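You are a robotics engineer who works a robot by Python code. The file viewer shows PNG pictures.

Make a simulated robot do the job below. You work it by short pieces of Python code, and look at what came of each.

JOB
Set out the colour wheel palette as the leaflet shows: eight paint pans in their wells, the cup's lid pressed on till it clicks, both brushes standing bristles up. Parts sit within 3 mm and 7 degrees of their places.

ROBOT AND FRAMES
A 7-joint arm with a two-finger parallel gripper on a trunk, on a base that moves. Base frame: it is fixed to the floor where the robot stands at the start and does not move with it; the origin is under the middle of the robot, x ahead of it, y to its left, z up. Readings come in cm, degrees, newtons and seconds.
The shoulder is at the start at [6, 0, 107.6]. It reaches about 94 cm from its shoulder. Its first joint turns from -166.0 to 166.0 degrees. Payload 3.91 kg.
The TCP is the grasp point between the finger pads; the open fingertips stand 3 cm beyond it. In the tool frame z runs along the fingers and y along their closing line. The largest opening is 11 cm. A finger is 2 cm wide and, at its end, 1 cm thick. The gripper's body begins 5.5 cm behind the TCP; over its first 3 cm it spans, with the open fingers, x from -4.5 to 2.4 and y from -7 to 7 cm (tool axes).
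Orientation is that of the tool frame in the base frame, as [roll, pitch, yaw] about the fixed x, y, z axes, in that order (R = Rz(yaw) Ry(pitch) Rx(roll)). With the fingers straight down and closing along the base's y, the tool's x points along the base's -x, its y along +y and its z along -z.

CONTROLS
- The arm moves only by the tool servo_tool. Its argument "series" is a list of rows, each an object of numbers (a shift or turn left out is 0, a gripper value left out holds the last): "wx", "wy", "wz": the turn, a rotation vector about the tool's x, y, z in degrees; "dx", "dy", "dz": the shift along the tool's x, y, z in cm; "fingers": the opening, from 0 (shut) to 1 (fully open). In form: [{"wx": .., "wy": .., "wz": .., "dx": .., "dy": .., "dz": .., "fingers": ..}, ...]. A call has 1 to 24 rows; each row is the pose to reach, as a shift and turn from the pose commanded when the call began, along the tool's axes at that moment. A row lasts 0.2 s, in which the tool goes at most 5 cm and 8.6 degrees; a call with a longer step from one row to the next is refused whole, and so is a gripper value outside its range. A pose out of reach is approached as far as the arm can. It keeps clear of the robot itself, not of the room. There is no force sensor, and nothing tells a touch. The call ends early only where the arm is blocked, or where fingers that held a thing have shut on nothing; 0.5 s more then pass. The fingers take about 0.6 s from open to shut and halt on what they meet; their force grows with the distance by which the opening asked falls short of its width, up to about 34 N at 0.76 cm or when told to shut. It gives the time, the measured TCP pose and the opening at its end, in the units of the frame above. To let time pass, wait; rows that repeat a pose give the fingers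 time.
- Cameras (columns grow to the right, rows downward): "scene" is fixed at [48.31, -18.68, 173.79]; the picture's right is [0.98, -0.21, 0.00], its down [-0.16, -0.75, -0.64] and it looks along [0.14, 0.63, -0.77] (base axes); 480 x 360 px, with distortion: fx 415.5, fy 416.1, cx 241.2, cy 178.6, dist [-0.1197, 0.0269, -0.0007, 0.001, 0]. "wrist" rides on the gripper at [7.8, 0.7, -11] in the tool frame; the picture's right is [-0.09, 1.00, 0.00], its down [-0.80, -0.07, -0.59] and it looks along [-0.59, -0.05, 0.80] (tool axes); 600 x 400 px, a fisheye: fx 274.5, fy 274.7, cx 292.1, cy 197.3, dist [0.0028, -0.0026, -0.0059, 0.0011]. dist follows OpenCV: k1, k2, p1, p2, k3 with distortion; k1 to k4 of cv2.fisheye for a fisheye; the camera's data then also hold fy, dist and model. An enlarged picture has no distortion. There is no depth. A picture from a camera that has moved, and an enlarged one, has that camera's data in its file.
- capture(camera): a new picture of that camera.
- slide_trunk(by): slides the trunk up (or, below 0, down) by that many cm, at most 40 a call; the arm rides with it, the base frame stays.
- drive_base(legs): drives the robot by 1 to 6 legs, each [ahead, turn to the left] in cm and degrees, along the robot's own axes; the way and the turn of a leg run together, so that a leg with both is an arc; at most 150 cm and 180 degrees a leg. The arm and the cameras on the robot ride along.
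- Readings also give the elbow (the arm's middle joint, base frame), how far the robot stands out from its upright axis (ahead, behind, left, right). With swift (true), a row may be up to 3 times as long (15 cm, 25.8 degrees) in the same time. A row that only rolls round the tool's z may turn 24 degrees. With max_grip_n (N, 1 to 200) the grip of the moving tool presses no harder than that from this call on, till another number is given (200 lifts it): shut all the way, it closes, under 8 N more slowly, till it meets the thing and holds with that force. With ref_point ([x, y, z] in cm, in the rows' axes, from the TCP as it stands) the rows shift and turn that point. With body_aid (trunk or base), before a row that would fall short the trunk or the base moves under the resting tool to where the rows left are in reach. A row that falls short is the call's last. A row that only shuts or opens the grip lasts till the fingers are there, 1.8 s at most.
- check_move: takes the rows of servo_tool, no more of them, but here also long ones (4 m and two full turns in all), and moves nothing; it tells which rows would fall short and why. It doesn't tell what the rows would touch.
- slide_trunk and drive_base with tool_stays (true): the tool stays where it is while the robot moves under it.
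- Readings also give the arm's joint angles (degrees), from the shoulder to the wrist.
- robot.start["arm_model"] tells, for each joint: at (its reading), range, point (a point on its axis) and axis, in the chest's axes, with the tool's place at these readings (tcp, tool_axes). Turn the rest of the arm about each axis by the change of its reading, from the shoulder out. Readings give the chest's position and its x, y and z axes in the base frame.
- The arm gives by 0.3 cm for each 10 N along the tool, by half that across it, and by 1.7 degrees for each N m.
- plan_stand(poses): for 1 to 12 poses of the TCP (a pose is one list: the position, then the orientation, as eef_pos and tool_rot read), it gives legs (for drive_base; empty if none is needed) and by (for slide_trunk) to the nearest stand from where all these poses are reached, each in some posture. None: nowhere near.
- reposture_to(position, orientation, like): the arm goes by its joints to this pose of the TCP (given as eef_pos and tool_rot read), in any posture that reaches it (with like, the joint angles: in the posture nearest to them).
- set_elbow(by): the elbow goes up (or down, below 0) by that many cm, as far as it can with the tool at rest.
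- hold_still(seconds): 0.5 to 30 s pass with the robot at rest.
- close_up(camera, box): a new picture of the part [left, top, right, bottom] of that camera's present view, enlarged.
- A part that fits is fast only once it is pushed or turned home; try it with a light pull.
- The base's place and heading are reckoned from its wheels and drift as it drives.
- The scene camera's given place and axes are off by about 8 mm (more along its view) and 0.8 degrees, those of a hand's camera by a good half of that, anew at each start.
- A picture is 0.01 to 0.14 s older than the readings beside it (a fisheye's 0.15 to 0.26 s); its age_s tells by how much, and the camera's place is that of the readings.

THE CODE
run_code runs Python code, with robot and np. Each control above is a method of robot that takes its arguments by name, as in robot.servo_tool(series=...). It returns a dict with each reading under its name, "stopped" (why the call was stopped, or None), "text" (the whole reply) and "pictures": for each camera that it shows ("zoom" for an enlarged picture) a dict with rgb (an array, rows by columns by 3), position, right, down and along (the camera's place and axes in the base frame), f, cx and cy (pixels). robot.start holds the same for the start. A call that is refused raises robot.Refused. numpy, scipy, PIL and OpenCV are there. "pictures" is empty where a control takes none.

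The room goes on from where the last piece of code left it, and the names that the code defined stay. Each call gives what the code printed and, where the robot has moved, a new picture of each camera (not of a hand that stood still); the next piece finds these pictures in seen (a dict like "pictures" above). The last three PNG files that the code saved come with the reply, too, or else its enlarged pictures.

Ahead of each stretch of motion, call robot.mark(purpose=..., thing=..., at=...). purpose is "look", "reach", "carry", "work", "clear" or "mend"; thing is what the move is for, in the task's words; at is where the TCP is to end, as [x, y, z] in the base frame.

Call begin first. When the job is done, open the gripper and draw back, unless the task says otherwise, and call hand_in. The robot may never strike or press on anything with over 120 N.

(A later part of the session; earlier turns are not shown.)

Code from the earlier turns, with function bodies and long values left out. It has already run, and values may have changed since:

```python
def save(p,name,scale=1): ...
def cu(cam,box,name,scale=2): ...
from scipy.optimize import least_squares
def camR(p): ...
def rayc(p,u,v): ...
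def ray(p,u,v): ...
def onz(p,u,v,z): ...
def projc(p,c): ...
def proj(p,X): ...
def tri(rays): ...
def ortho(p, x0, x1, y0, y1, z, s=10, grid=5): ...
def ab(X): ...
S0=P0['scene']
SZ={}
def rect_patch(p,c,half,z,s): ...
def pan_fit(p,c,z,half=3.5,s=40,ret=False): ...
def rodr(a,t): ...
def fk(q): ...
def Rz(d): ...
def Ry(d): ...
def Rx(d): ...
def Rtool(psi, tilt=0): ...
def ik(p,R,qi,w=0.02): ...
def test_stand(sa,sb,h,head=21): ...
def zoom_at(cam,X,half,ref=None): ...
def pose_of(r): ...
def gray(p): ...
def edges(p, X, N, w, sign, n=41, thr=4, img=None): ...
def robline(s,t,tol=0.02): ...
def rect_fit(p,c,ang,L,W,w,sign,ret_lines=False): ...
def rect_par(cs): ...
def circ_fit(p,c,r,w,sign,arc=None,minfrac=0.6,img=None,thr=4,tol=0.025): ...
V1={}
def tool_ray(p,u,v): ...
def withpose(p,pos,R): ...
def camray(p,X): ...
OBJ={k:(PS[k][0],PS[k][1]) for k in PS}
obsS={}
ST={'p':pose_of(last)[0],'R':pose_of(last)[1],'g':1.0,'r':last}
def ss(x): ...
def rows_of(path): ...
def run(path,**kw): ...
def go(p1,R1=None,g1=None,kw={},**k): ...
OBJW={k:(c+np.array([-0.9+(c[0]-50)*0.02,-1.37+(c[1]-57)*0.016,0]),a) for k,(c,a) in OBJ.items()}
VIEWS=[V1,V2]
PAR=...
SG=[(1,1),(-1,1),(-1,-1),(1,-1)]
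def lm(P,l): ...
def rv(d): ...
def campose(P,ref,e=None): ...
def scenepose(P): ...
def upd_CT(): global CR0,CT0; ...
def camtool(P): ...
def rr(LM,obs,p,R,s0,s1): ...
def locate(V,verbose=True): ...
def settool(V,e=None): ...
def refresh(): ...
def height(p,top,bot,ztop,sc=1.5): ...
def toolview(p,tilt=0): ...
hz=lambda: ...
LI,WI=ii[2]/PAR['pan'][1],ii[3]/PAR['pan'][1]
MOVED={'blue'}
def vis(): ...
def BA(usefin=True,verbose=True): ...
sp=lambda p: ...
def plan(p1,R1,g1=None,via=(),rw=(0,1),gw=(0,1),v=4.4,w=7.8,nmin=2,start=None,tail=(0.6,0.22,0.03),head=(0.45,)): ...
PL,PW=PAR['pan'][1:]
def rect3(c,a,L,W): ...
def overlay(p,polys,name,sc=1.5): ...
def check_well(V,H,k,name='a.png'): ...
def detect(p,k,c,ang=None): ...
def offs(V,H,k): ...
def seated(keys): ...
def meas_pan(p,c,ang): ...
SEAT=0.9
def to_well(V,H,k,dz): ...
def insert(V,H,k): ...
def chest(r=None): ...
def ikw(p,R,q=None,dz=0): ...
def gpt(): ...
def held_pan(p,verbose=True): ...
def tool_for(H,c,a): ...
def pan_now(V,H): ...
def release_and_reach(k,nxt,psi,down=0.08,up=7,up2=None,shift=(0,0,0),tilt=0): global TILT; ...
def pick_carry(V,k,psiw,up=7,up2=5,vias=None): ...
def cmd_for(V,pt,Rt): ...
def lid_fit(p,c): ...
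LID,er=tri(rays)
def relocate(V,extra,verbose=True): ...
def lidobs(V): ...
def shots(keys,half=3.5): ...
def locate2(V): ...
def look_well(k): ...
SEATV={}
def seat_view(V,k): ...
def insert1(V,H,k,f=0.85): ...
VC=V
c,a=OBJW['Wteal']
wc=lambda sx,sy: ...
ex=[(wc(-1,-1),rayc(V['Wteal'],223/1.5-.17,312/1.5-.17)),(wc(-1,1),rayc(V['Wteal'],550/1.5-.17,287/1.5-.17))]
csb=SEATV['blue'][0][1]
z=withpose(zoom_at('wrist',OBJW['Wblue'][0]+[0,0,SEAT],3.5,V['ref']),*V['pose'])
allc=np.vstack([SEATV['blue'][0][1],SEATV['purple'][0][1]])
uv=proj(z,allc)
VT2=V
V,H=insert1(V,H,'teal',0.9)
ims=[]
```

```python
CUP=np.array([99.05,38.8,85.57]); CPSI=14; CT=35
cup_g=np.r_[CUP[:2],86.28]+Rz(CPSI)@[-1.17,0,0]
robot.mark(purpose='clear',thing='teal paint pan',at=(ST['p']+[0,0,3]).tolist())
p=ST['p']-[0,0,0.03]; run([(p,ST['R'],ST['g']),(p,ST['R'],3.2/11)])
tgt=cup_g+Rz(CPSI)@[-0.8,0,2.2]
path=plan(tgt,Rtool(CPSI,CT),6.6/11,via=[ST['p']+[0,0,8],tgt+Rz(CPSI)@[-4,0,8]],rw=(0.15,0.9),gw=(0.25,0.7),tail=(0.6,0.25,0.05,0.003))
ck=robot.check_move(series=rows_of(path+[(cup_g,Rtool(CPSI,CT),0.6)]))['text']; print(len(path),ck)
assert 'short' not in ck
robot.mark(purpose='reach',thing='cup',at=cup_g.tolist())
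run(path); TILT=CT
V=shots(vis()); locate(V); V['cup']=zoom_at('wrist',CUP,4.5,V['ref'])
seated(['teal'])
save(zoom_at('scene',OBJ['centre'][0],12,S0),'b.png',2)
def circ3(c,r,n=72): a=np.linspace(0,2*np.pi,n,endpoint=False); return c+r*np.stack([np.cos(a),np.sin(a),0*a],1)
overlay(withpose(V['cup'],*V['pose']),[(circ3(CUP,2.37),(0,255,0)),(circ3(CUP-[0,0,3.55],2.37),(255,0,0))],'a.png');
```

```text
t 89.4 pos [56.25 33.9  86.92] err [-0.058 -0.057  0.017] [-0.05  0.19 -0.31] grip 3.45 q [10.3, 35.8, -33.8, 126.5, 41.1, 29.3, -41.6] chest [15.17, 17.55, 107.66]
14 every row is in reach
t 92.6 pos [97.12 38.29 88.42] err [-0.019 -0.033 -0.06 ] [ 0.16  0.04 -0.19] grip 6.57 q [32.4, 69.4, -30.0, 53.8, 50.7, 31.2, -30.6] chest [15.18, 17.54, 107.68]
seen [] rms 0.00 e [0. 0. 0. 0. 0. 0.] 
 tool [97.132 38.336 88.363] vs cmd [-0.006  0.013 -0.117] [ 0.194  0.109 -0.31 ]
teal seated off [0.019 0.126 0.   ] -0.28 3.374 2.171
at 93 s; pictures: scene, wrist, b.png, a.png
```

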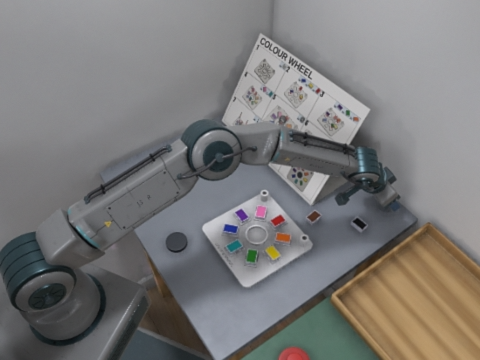

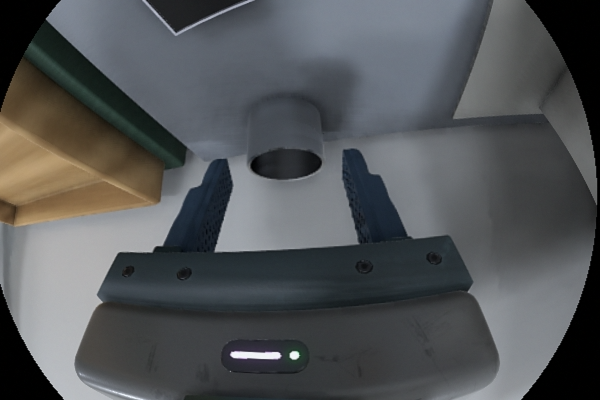

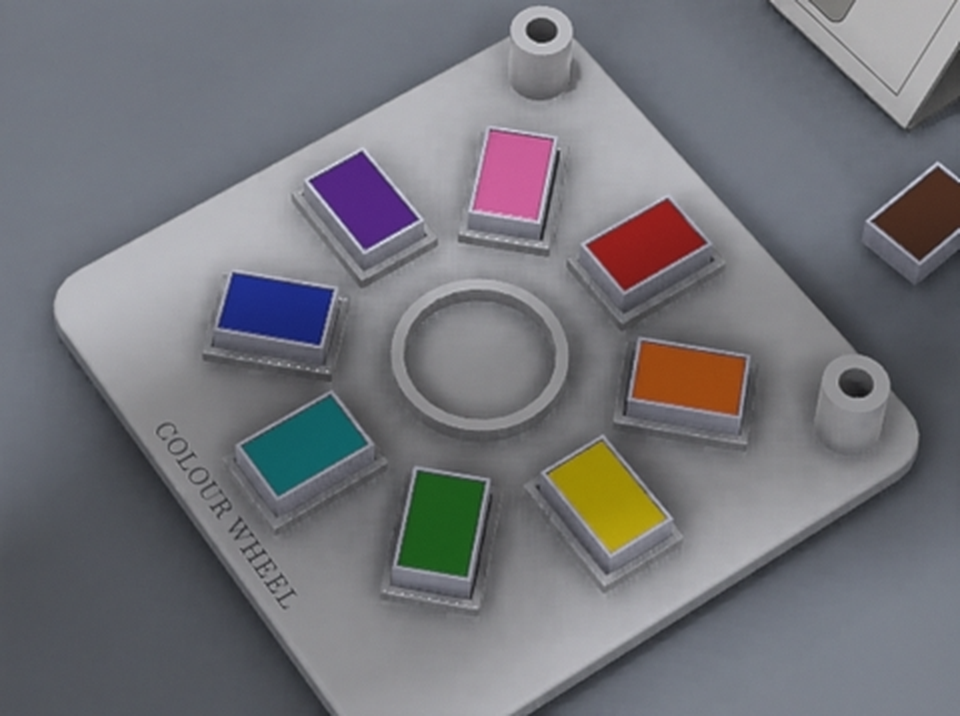

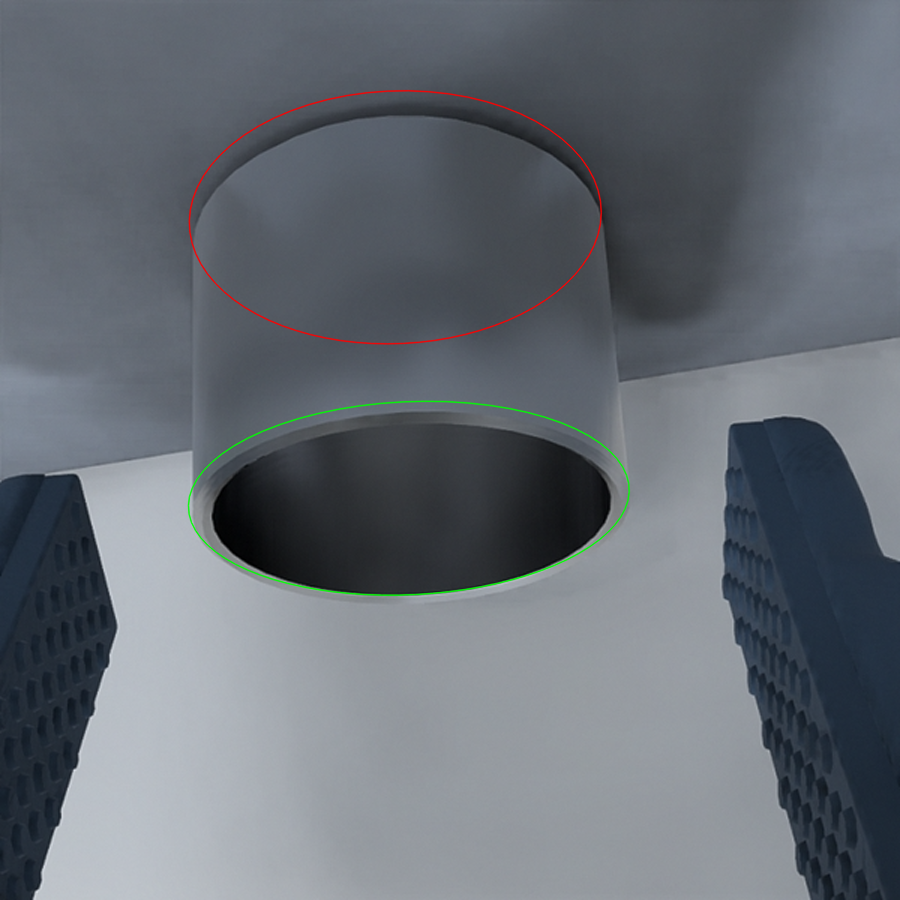

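```python
for p in [sp(SZ['cup']),withpose(V1['cup'],*V1['pose']),withpose(VC['cup'],*VC['pose']),withpose(V['cup'],*V['pose'])]:
    print(circ_fit(p,CUP,2.2,0.25,1,minfrac=0.4),circ_fit(p,CUP,2.37,0.15,-1,minfrac=0.3))
p1=cup_g+Rz(CPSI)@[0.12,0,0.03]; R1=Rtool(CPSI,CT)
r=run(plan(p1,R1,v=1.6,tail=(0.7,0.25))+[(p1,R1,0.0)])
hc=lambda: robot.close_up(camera='wrist',box=[210,110,360,250])['pictures']['zoom']
h=hc(); q=toolview(h,CT); c0=np.array([1.17,0,-0.71]); print(circ_fit(q,c0,2.2,0.4,1,minfrac=0.3))
overlay(q,[(circ3(c0,2.2),(0,255,0)),(circ3(c0-[0,0,3.35],2.35),(255,0,0))],'a.png');
```

```text
(array([99.066, 38.806, 85.57 ]), np.float64(2.208273291697934), np.float64(0.9027777777777778)) (array([99.077, 38.817, 85.57 ]), np.float64(2.382707876497159), np.float64(0.875))
(array([99.075, 38.841, 85.57 ]), np.float64(2.1902961288872715), np.float64(0.8472222222222222)) (array([99.08 , 38.841, 85.57 ]), np.float64(2.3948368271880156), np.float64(0.75))
(array([99.106, 38.848, 85.57 ]), np.float64(2.17268785036659), np.float64(0.7083333333333334)) (array([99.064, 38.831, 85.57 ]), np.float64(2.3810115498287736), np.float64(0.3333333333333333))
(array([99.246, 38.856, 85.57 ]), np.float64(2.173109411270988), np.float64(0.8333333333333334)) None
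t 95.2 pos [98.   38.54 86.24] err [-0.031 -0.006 -0.07 ] [ 0.14  0.14 -0.29] grip 4.77 q [33.4, 73.4, -30.2, 48.7, 50.3, 31.8, -28.6] chest [15.19, 17.55, 107.68]
(array([ 1.659, -0.04 , -0.71 ]), np.float64(2.238488801427848), np.float64(0.4861111111111111))
at 95 s; pictures: scene, wrist, a.png
```

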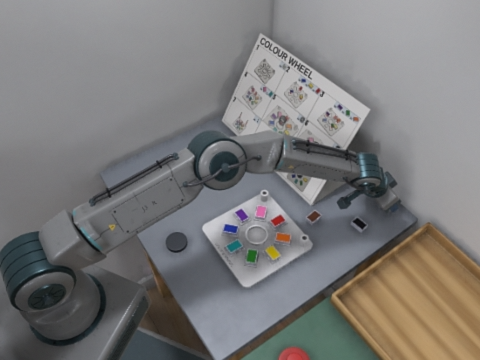

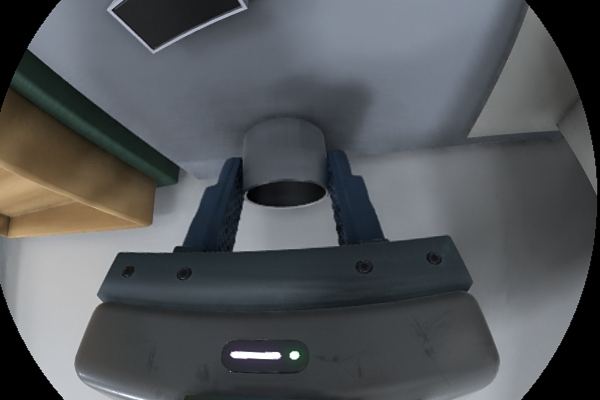

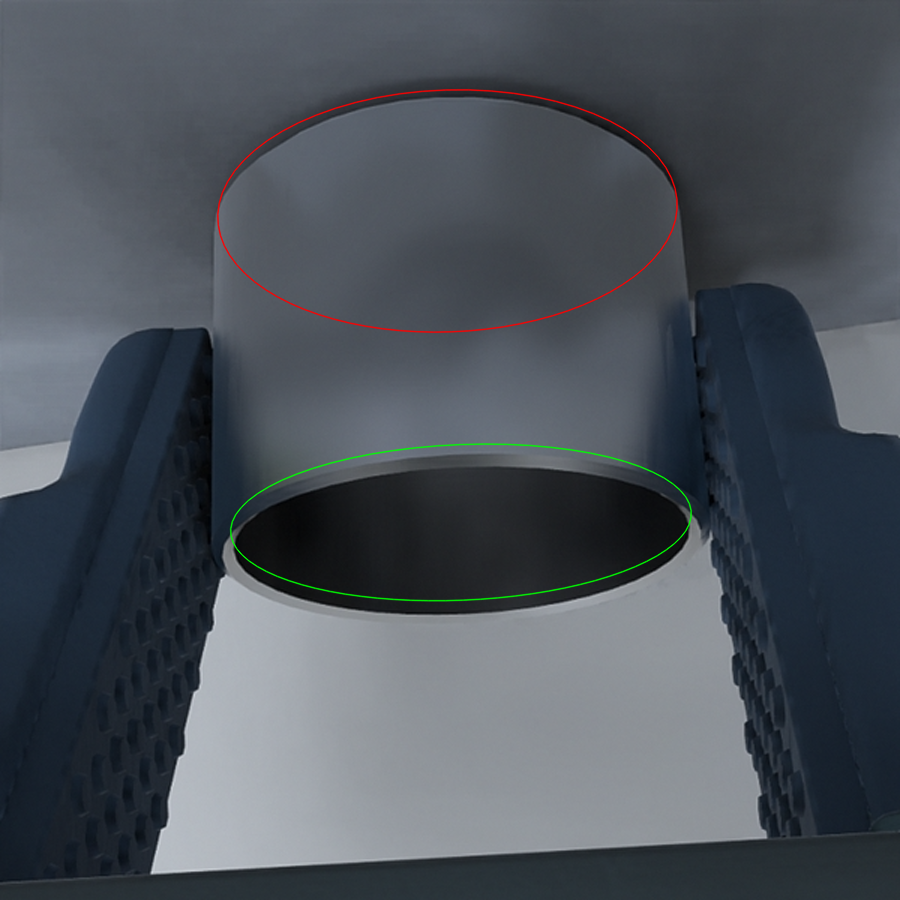

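```python
def rim_pts(p,c,r,w,sign,arc=None,Rm=np.eye(3),img=None,thr=4):
    a=np.radians(np.arange(0,360,3.) if arc is None else arc); N=np.stack([np.cos(a),np.sin(a),0*a],1)@Rm.T
    t,st=edges(p,c+r*N,N,w,sign,img=img,thr=thr); ok=~np.isnan(t); Q=(c+(r+t[:,None])*N)[ok]
    D=Q-p['position']; return D/np.linalg.norm(D,axis=1)[:,None]
def circ_res(o,D,c,r,n=np.array([0,0,1.])):
    t=((c-o)@n)/(D@n); Q=o+t[:,None]*D; e=Q-c; rr_=np.linalg.norm(e,axis=1); u=e/rr_[:,None]
    tang=np.cross(n,u); m=np.cross(tang,D); m/=np.linalg.norm(m,axis=1)[:,None]
    return (rr_-r)*np.abs((m*u).sum(1))
def held_cup(h,c=np.array([1.5,0,-0.68])):
    q=toolview(h,CT)
    for w in (0.5,0.3,0.15):
        D=rim_pts(q,c,2.2,w,1); s=least_squares(lambda x:circ_res(q['position'],D,x,2.2),c,loss='cauchy',f_scale=0.01); c=s.x
    print('held cup',c,len(D),np.median(abs(s.fun))); return c
HC=held_cup(h)
print(OBJW['centre'][0])
MOVED.add('cup')
HC0=np.array([1.15,HC[1],-0.6])
seat=np.r_[OBJW['centre'][0][:2],87.4]-Rz(CPSI)@(HC0*[1,1,0])
tgt=seat+[0.08,-0.04,1.5]
path=plan(tgt,Rtool(CPSI,CT),via=[ST['p']+[-0.5,0,8],tgt+[0,0,8]],tail=(0.6,0.25,0.05,0.003))
ck=robot.check_move(series=rows_of(path+[(seat,Rtool(CPSI,CT),0)]))['text']; print(len(path),ck)
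assert 'short' not in ck
robot.mark(purpose='carry',thing='cup',at=seat.tolist())
run(path)
V=shots(vis()); locate(V); h=hc(); HC=held_cup(h); zs=zoom_at('scene',OBJ['centre'][0]+[0,0,2],7,S0)
save(h,'a.png',1.5); save(zs,'b.png',2)
```

```text
held cup [ 1.421 -0.023 -0.624] 120 0.0044910633331526045
[62.447 36.443 83.9  ]
13 every row is in reach
t 97.8 pos [61.28 36.21 89.1 ] err [-0.125  0.062  0.2  ] [ 0.14  0.14 -0.29] grip 4.77 q [67.9, 34.2, 35.0, 138.0, 38.0, -29.3, -41.9] chest [14.99, 17.57, 107.69]
seen ['centre', 'sockL'] rms 1.03 e [-0.211 -0.08   0.089 -0.042 -0.015  0.151] 
 tool [61.183 36.225 89.131] vs cmd [-0.222  0.078  0.231] [0.119 0.053 0.028]
held cup [ 1.417 -0.02  -0.639] 116 0.0035176731404041464
at 98 s; pictures: scene, wrist, a.png, b.png
```

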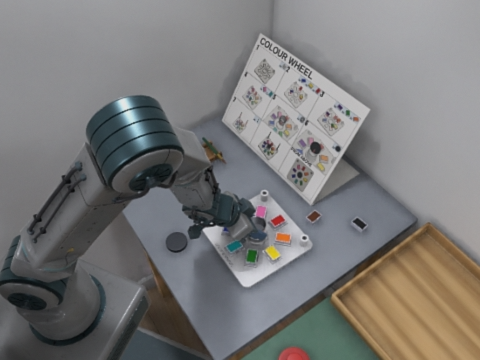

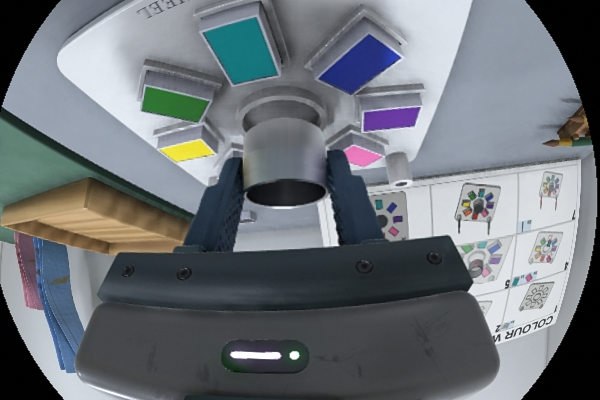

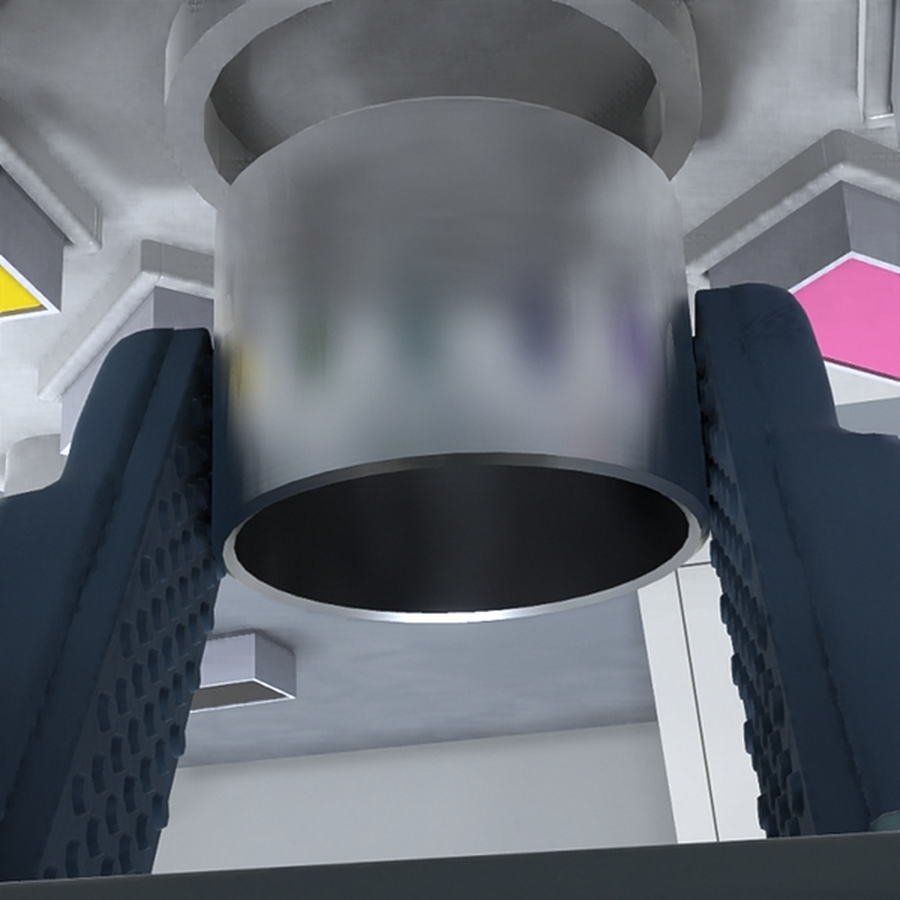

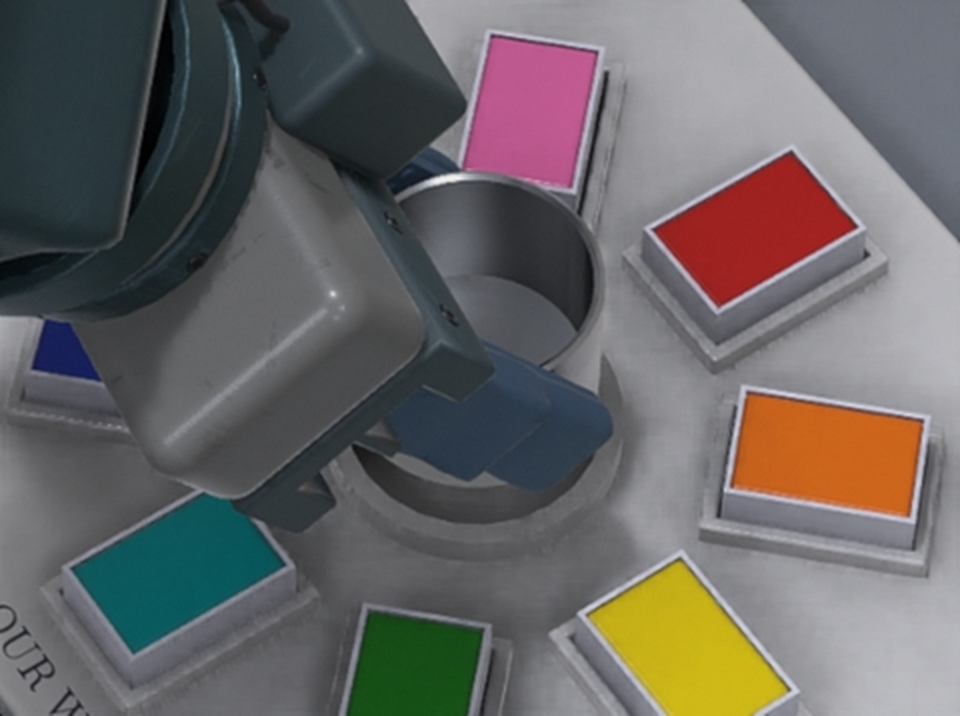

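```python
SP={k:SEATV[k][0][1] for k in SEATV}
for k,off,da in [('pink',[-0.006,0.163],-0.24),('teal',[0.019,0.126],-0.28)]:
    c,a=OBJW['W'+k]; X=c+[off[0],off[1],0.7]; o=scenepose(PAR)[0]; X=o+(X-o)*(c[2]+0.93-o[2])/(X[2]-o[2]); X[2]=c[2]+0.9
    SP[k]=rect3(X,a+da,PL*LI,PL*WI)
def pan_marks(V,keys=None):
    ex=[]; got=[]
    for k in keys or SP:
        c,a,L,W=rect_par(SP[k]); u,v=proj(V['ref'],c)[0]
        if not(15<u<585 and 0<v<(250 if 70<u<490 else 380) and np.hypot(u-292,v-197)<285): continue
        if 'S'+k not in V: V['S'+k]=zoom_at('wrist',c,3.2,V['ref'])
        z=withpose(V['S'+k],*V['pose']); cs=rect_fit(z,c,a,L,W,0.3,1)
        if cs is None: continue
        cs=rect_fit(z,*rect_par(cs),0.08,1)
        if cs is None or abs(rect_par(cs)[2]/rect_par(cs)[3]-L/W)>0.04: continue
        ex+=[(SP[k][i],camray(z,cs[i])[0]) for i in range(4)]; got.append(k)
    print('pans',got); return ex
relocate(V,pan_marks(V))
def cup_check(V,HC,zs,name='a.png'):
    cw=pan_now(V,(HC,0))[0]; c=OBJW['centre'][0]; print('cup-ring (wrist)',Rz(-CPSI)@(cw-c))
    p=sp(zs); D=rim_pts(p,cw,2.2,0.3,1,arc=np.arange(-60,120,3.))
    pw=withpose(h,*V['pose']); Dw=rim_pts(pw,cw,2.2,0.15,1)
    s=least_squares(lambda x:np.r_[circ_res(p['position'],D,x[:3],x[3]),circ_res(pw['position'],Dw,x[:3],x[3])],np.r_[cw,2.2],loss='cauchy',f_scale=0.01)
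    print('both',Rz(-CPSI)@(s.x[:3]-c),s.x[3],len(D),np.median(abs(s.fun[:len(D)])))
    overlay(p,[(circ3(s.x[:3],s.x[3]),(0,255,0)),(circ3(c,2.44),(255,0,0))],name,2); return s.x[:3]
cb=cup_check(V,HC,zs)
overlay(withpose(V['centre'],*V['pose']),[(circ3(OBJW['centre'][0],2.44),(0,255,0)),(circ3(cb-[0,0,3.35],2.4),(255,0,0))],'b.png');
```

```text
pans ['green', 'yellow', 'blue', 'purple', 'teal']
e [-0.338 -0.028  0.085 -0.063 -0.042 -0.123] rms 1.210395491507137 vs cmd [-0.338  0.067  0.233]
cup-ring (wrist) [0.023 0.087 4.593]
both [-0.035  0.091  4.613] 2.190393090911942 60 0.0659414598404387
at 98 s; pictures: a.png, b.png
```

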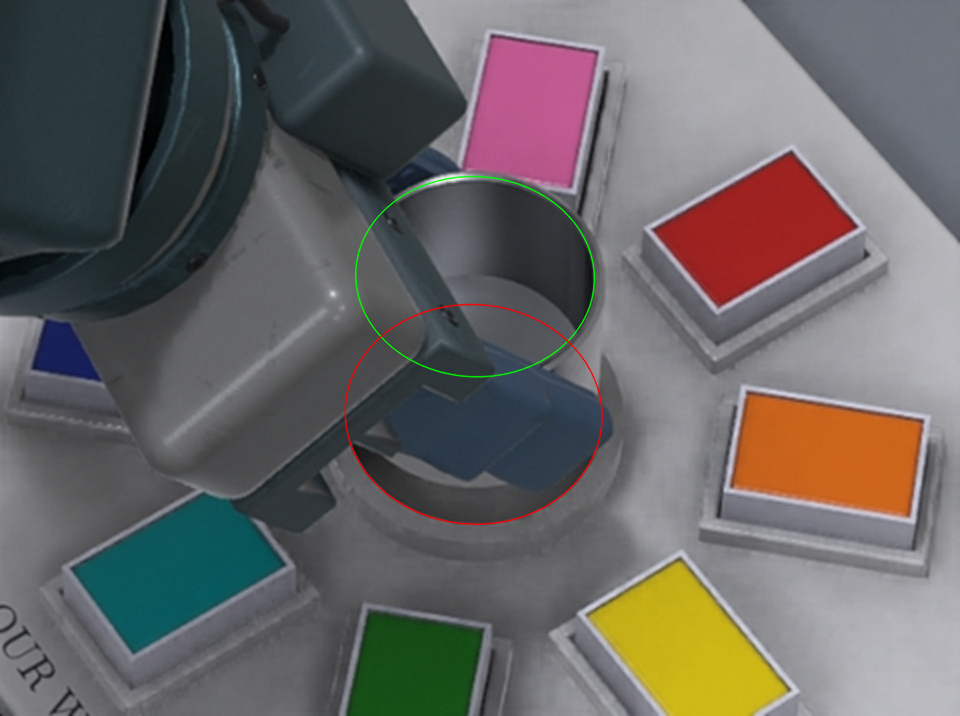

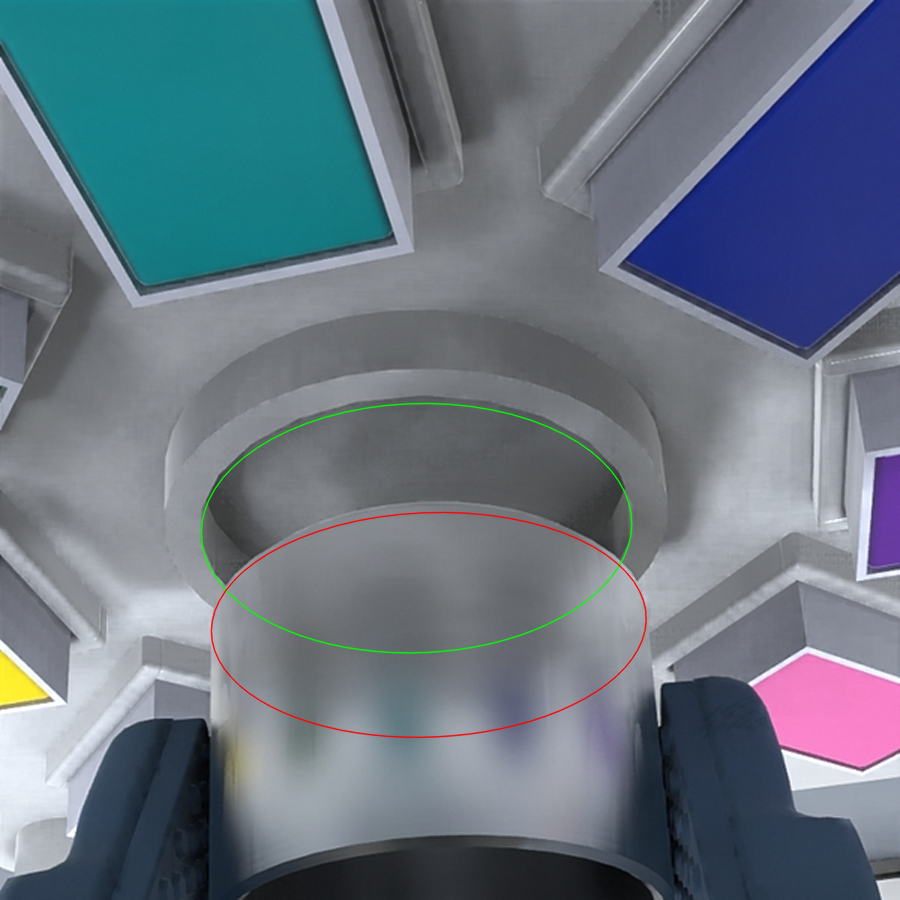

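```python
_lm0=lm
def lm(P,l):
    k,i=l
    if k[0]=='S': return np.r_[P[k][:2],P['sz'][0]]+Rz(P[k][2])@[SG[i][0]*P['sz'][1]/2,SG[i][1]*P['sz'][2]/2,0]
    return _lm0(P,l)
PAR['sz']=np.array([PAR['geo'][1]+0.9,PL*LI,PL*WI])
for k in SP:
    c,a,_,_=rect_par(SP[k]); PAR['S'+k]=np.r_[c[:2],a]
for W in VIEWS:
    for k in SEATV:
        o,cs=SEATV[k][0]
        if np.linalg.norm(o-W['pose'][0])<1e-6:
            D=(cs-o)@W['pose'][1]
            for i in range(4): W['obs'][('S'+k,i)]=D[i]/np.linalg.norm(D[i])
            print('added',k)
for k in SP:
    ex=pan_marks(V,[k])
    for i,(X,d) in enumerate(ex): V['obs'][('S'+k,i)]=d
    if k in ('blue','purple'): continue
    z=sp(zoom_at('scene',OBJ['W'+k][0],8,S0)); cs=rect_fit(z,*rect_par(SP[k]),0.12,1)
    if cs is not None:
        c,a,_,_=rect_par(cs); cs=rect3(c,a,PL*LI,PL*WI)
        for i in range(4): obsS[('S'+k,i)]=camray(z,cs[i])[0]
V['obs'].pop(('centre',0),None)
for W in VIEWS[5:]: W.setdefault('EP',np.array([.12,.12,.15,.12,.12,.15]))
V['EP']=np.array([.15,.15,.15,.12,.12,.15]); VIEWS.append(V)
OLD={k:v.copy() for k,v in PAR.items()}
BA(); print(PAR['sz'])
for k in SP: SP[k]=np.array([lm(PAR,('S'+k,i)) for i in range(4)])
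PL,PW=PAR['pan'][1:]
c=OBJW['centre'][0]; p=withpose(V['centre'],*V['pose'])
HC=held_cup(h); cb=cup_check(V,HC,zs)
overlay(p,[(circ3(c,2.44),(0,255,0)),(circ3(c,2.84),(0,255,0)),(circ3(cb-[0,0,3.45],2.4),(255,0,0))],'b.png');
```

```text
added green
added yellow
added red
added orange
added blue
added purple
pans ['green']
pans ['yellow']
pans []
pans []
pans ['blue']
pans ['purple']
pans []
pans ['teal']
Traceback (most recent call last):
  File "code55", line 29, in <module>
    BA(); print(PAR['sz'])
    ~~^^
  File "code21", line 21, in BA
    PAR.update({k:v.copy() for k,v in un(s.x).items()}); sd=un(np.sqrt(np.diag(np.linalg.inv(s.jac.T@s.jac))))
                                                                               ~~~~~~~~~~~~~^^^^^^^^^^^^^^^
numpy.linalg.LinAlgError: Singular matrix
at 98 s; pictures: 496_zoom.png, 497_zoom.png, 498_zoom.png
```

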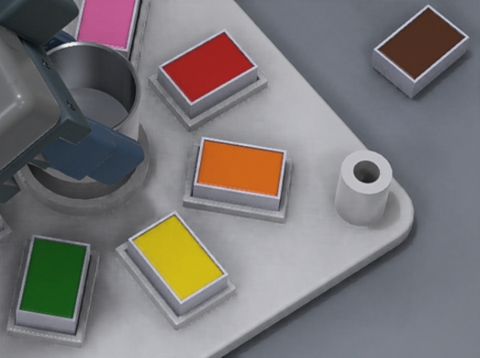

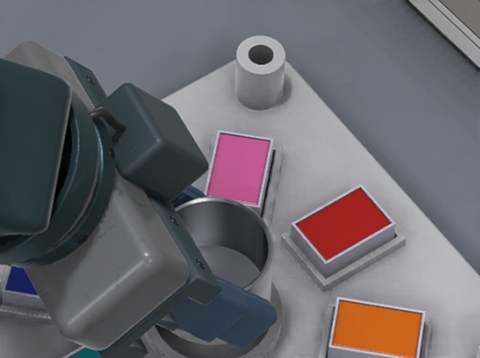

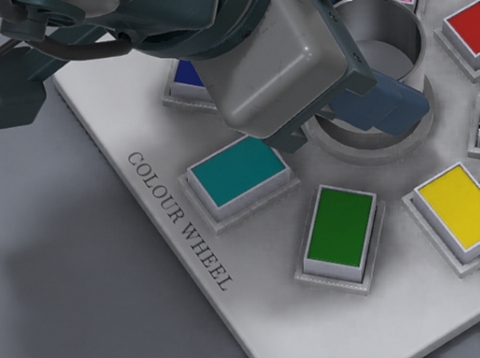

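```python
print([k for k in SP if ('S'+k,0) in obsS])
if ('Spink',0) not in obsS:
    o,Rs=scenepose(OLD)
    for i in range(4):
        d=(SP['pink'][i]+[0,0,0.03]-o)@Rs; obsS[('Spink',i)]=d/np.linalg.norm(d)
PAR['Spink']=OLD['Spink']
BA(); print(PAR['sz'])
for k in SP: SP[k]=np.array([lm(PAR,('S'+k,i)) for i in range(4)])
PL,PW=PAR['pan'][1:]
c=OBJW['centre'][0]; p=withpose(V['centre'],*V['pose'])
HC=held_cup(h); cb=cup_check(V,HC,zs)
overlay(p,[(circ3(c,2.44),(0,255,0)),(circ3(c,2.84),(0,255,0)),(circ3(cb-[0,0,3.45],2.4),(255,0,0))],'b.png');
print(V['tool'][0]-V['cmd'][0])
```

```text
['green', 'yellow', 'red', 'orange', 'teal']
rms [0.58, 0.22, 0.22, 0.18, 0.2, 0.22, 0.34, 0.24, 0.16, 0.13, 0.34, 0.32, 0.27, 0.36, 0.57, 0.44, 0.28]
cam [ 0.4   -0.389 -0.129 -0.064  0.013 -0.199] +- [0.017 0.028 0.056 0.044 0.057 0.055]
scene [-0.394  1.306 -0.827 -0.306  0.492  0.43 ] +- [0.109 0.119 0.14  0.023 0.025 0.076]
pan [83.371  3.605  2.408] +- [0.077 0.007 0.005]
pal [62.557 36.417 21.75 ] +- [0.044 0.043 0.076]
geo [ 6.693 83.622 83.902  8.395  8.389 85.78 ] +- [0.013 0.078 0.079 0.016 0.016 0.075]
fin [0.962 2.964 0.062] +- [0.007 0.04  0.013]
e 0 [-0.031 -0.15  -0.022  0.002  0.003 -0.071]
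e 1 [-0.021 -0.209  0.404 -0.056 -0.063 -0.628]
e 2 [ 0.105  0.016  0.471 -0.037  0.042  0.063]
e 3 [ 0.055  0.034  0.05   0.009 -0.058  0.049]
e 4 [ 0.006  0.042 -0.101  0.028  0.047 -0.05 ]
e 5 [ 0.084 -0.129 -0.004  0.031  0.024  0.095]
e 6 [-0.054  0.026  0.123 -0.102 -0.025  0.077]
e 7 [ 0.072  0.025  0.203 -0.01   0.04  -0.023]
e 8 [0.044 0.109 0.014 0.028 0.    0.026]
e 9 [-0.158 -0.001  0.001 -0.142 -0.131  0.068]
e 10 [-0.126 -0.16   0.052 -0.015  0.001 -0.024]
e 11 [ 0.08   0.004 -0.114 -0.051  0.075 -0.059]
e 12 [-0.163 -0.043  0.123 -0.028  0.008  0.002]
[84.585  3.384  2.183]
held cup [ 1.401 -0.021 -0.629] 116 0.0036100366374356013
cup-ring (wrist) [0.04  0.086 4.638]
both [0.025 0.09  4.642] 2.197069971125403 60 0.07938417536589557
[-0.195  0.046  0.272]
at 98 s; pictures: a.png, b.png
```

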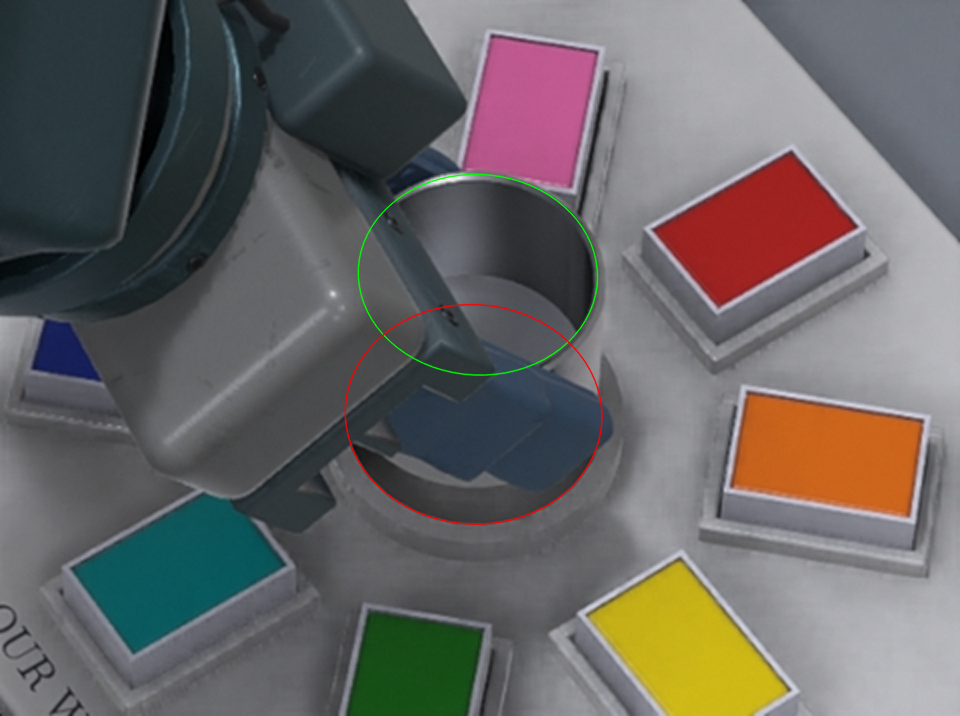

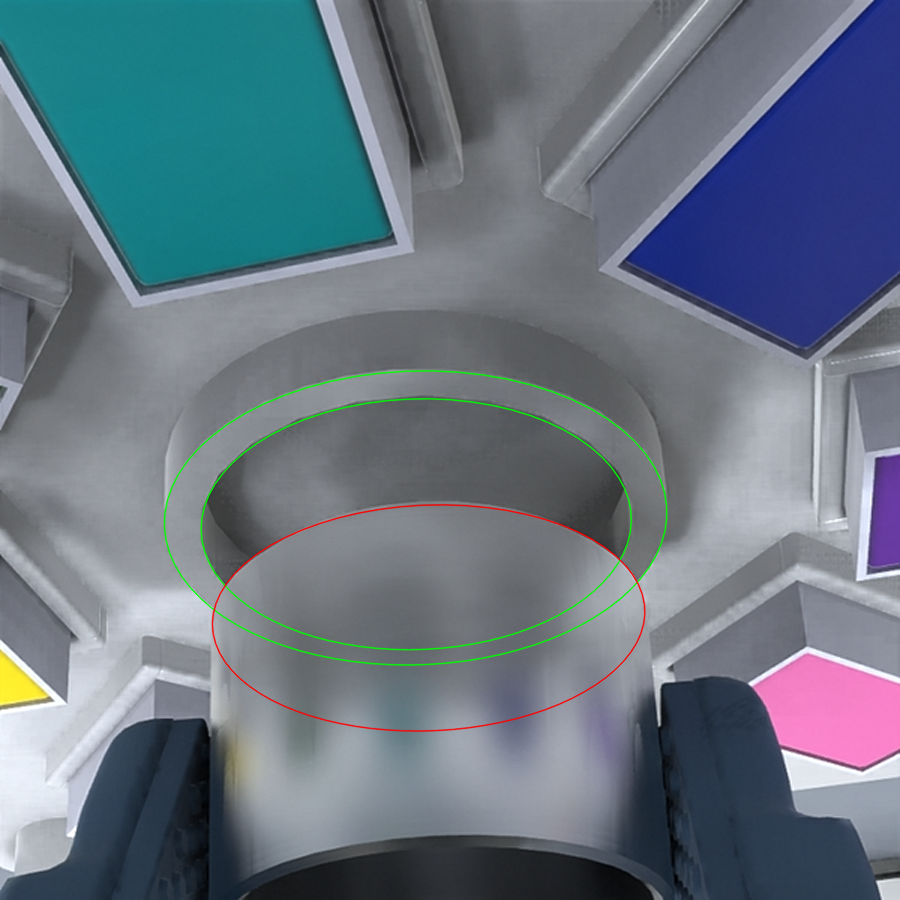

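```python
p1=ST['p']+Rz(CPSI)@[0.0,-0.08,-0.72]
go(p1,None,head=(1,),tail=(0.4,0.02))
def look_cup():
    global h,zs,HC
    V=shots(['sockL','centre']); locate(V); V['obs'].pop(('centre',0),None); relocate(V,pan_marks(V)); h=hc(); HC=held_cup(h); zs=zoom_at('scene',OBJ['centre'][0]+[0,0,2],7,S0)
    cb=cup_check(V,HC,zs); c=OBJW['centre'][0]
    overlay(withpose(V['centre'],*V['pose']),[(circ3(c,2.44),(0,255,0)),(circ3(cb-[0,0,3.45],2.4),(255,0,0))],'b.png'); return V
V=look_cup()
```

```text
t 98.7 pos [61.38 36.1  88.07] err [-0.045  0.03  -0.11 ] [ 0.22  0.16 -0.33] grip 4.77 q [68.1, 35.9, 34.8, 137.8, 36.6, -30.6, -41.3] chest [15.01, 17.57, 107.69]
seen ['sockL'] rms 0.48 e [ 0.061 -0.044  0.06   0.019 -0.049 -0.043] 
 tool [61.489 36.164 88.269] vs cmd [0.064 0.094 0.089] [ 0.086  0.097 -0.24 ]
pans ['green', 'yellow', 'blue', 'purple', 'teal']
e [-0.123 -0.207  0.135  0.096  0.007 -0.012] rms 0.31726550970896145 vs cmd [-0.124 -0.056  0.153]
held cup [ 1.403 -0.022 -0.629] 117 0.003900735357204587
cup-ring (wrist) [ 0.085 -0.112  3.799]
both [ 0.109 -0.111  3.787] 2.202913470466816 60 0.07286846941771785
at 99 s; pictures: scene, wrist, a.png, b.png
```

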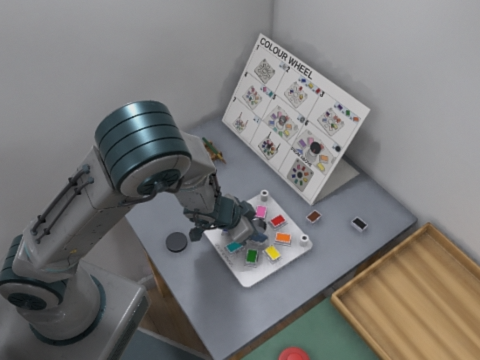

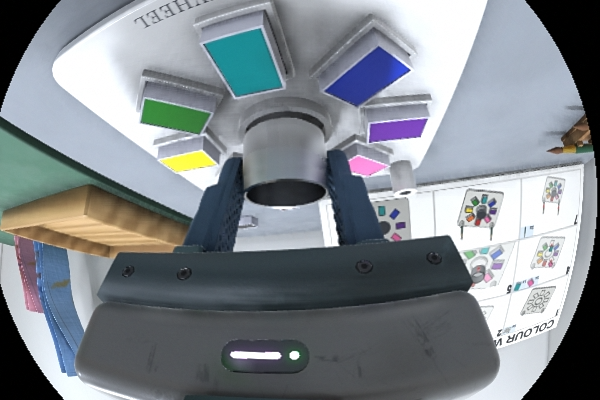

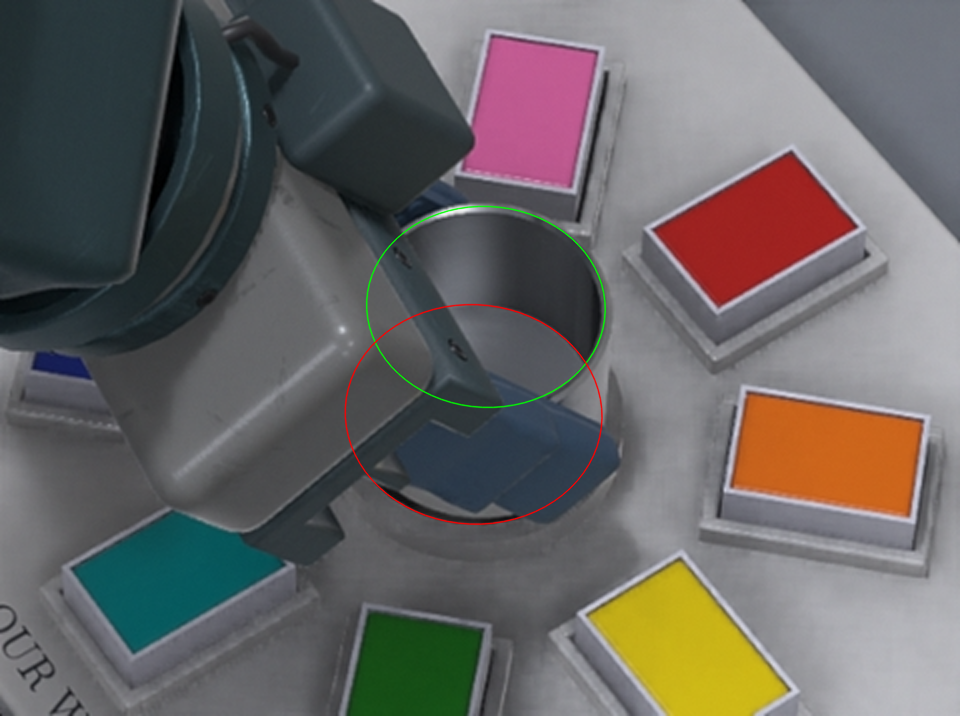

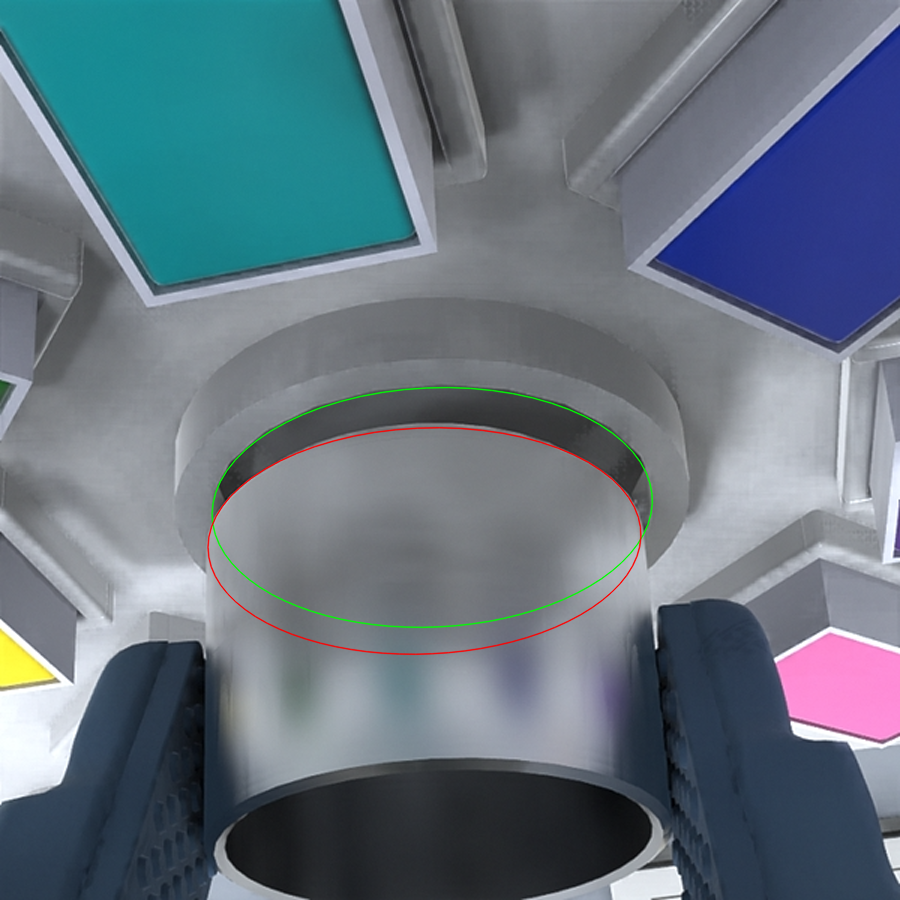

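```python
p1=ST['p']+Rz(CPSI)@[-0.03,0.075,0]; p1[2]=87.42
go(p1,None,via=[np.r_[p1[:2],ST['p'][2]]]*2,head=(0.3,0.7,1),tail=(0.6,0.05))
V=look_cup()
```

```text
t 99.7 pos [61.44 36.18 87.37] err [ 0.063  0.044 -0.05 ] [ 0.21  0.16 -0.23] grip 4.77 q [67.8, 37.5, 34.6, 137.5, 35.8, -31.8, -40.9] chest [14.99, 17.56, 107.69]
seen ['sockL'] rms 0.39 e [-0.03   0.066  0.035  0.026 -0.018  0.043] 
 tool [61.5   36.235 87.438] vs cmd [0.122 0.099 0.018] [ 0.216  0.19  -0.192]
pans ['green', 'yellow', 'blue', 'purple', 'teal']
e [-0.148 -0.042  0.088 -0.014 -0.034  0.102] rms 0.2584809547357287 vs cmd [0.004 0.002 0.074]
held cup [ 1.402 -0.022 -0.629] 117 0.0041570010982754655
cup-ring (wrist) [ 0.193 -0.009  2.959]
both [ 0.23  -0.01   2.942] 2.2047285190756654 60 0.05831641343608944
at 100 s; pictures: scene, wrist, a.png, b.png
```

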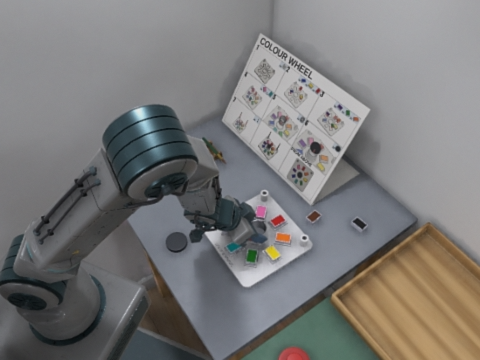

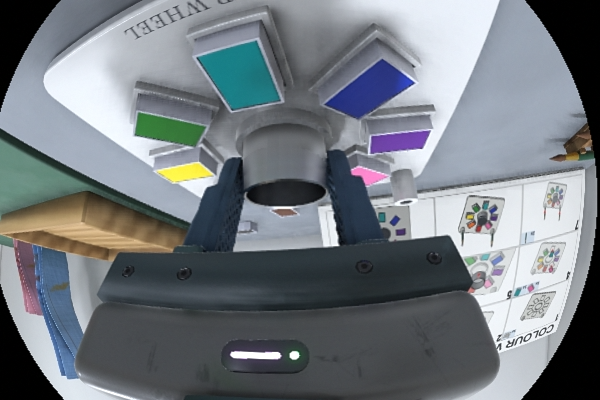

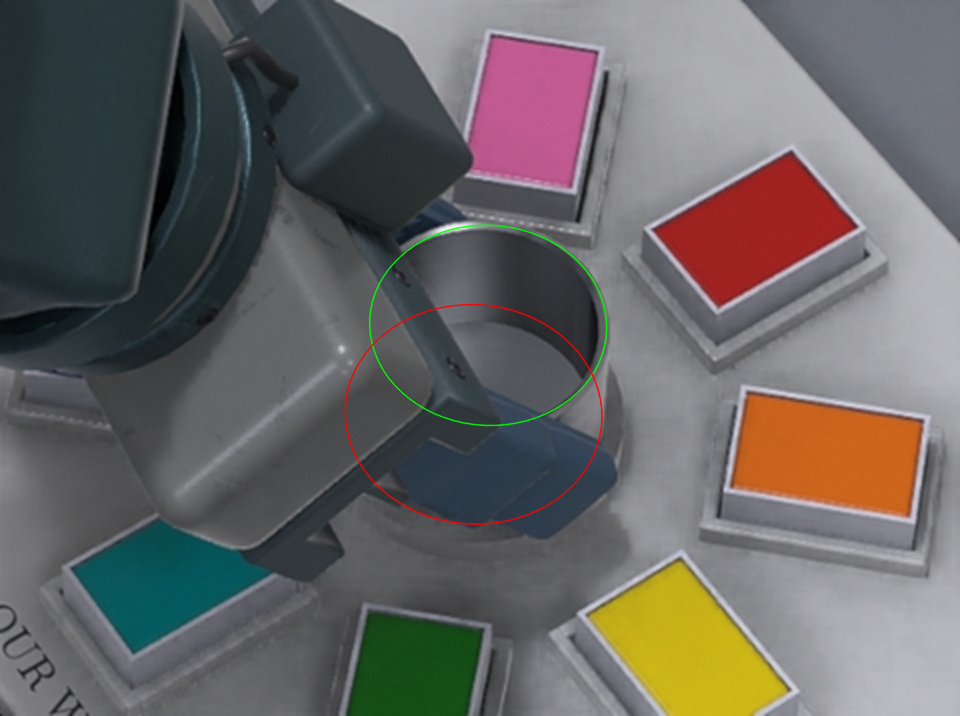

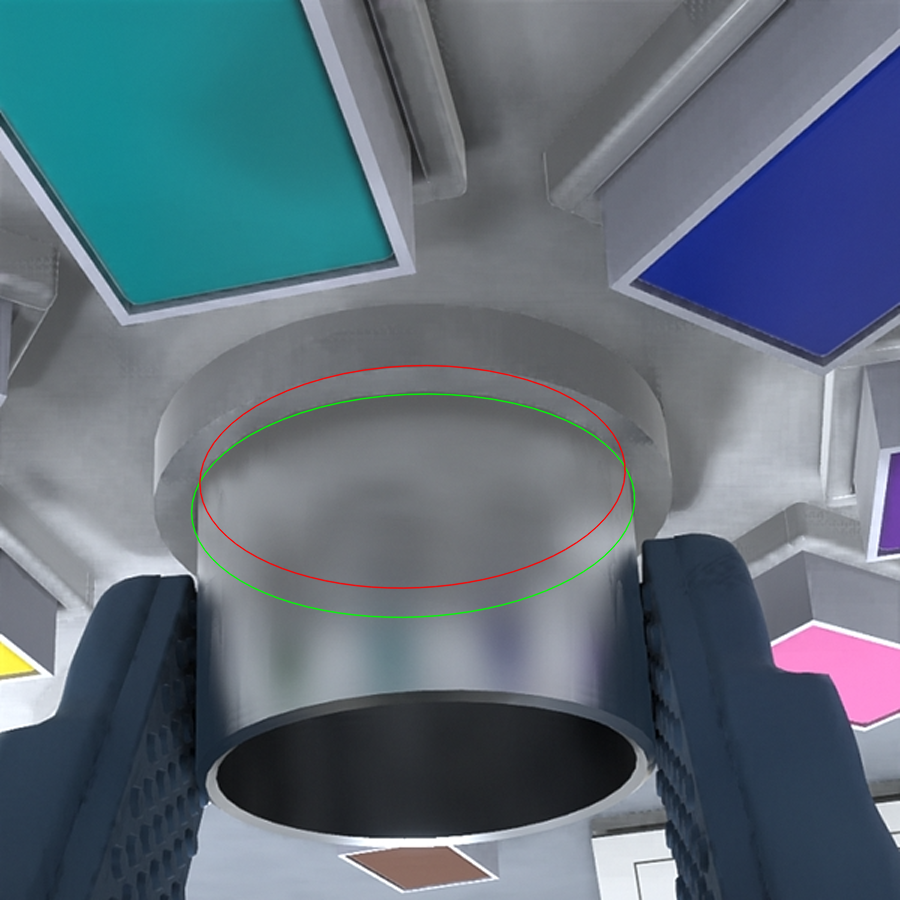

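```python
p=sp(SZ['lid']); LID=lid_fit(p,LID)[0]; print(LID)
LPSI=60
robot.mark(purpose='clear',thing='cup',at=(ST['p']+[0,0,4]).tolist())
p=ST['p']-[0,0,0.04]; run([(p,ST['R'],5.9/11)])
lid_g=np.r_[LID[:2],85.17]; tgt=lid_g+[0,0,2.0]
path=plan(tgt,Rtool(LPSI),7.0/11,via=[ST['p']+[-1,0,8],tgt+[0.5,0.3,6]],rw=(0.15,0.9),gw=(0.25,0.7),tail=(0.6,0.25,0.05,0.003))
ck=robot.check_move(series=rows_of(path+[(lid_g,Rtool(LPSI),0.6)]))['text']; print(len(path),ck)
assert 'short' not in ck
robot.mark(purpose='reach',thing="cup's lid",at=lid_g.tolist())
run(path); TILT=0
V=shots(vis()); locate(V); relocate(V,pan_marks(V)+[lidobs(V)])
zcup=zoom_at('scene',OBJ['centre'][0]+[0,0,2],7,S0); save(zcup,'a.png',2)
```

```text
[42.511 39.187 83.017]
t 100.3 pos [61.45 36.19 87.36] err [ 0.073  0.054 -0.02 ] [ 0.14  0.14 -0.29] grip 5.95 q [67.8, 37.5, 34.6, 137.5, 35.8, -31.8, -40.9] chest [14.98, 17.56, 107.69]
13 every row is in reach
t 103.5 pos [42.55 39.18 87.1 ] err [ 0.039 -0.007 -0.07 ] [0.1  0.17 0.  ] grip 6.85 q [-3.8, 25.5, -27.6, 144.9, 44.6, 16.9, -68.9] chest [15.02, 17.42, 107.66]
seen ['black', 'sockR'] rms 0.63 e [ 0.064  0.046  0.093 -0.033 -0.04  -0.062] 
 tool [42.598 39.114 87.365] vs cmd [ 0.087 -0.073  0.195] [ 0.232  0.142 -0.022]
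pans ['green', 'yellow', 'teal']
e [ 0.061  0.091  0.088 -0.11  -0.05  -0.093] rms 0.40922751270717256 vs cmd [ 0.089 -0.045  0.182]
at 104 s; pictures: scene, wrist, a.png
```

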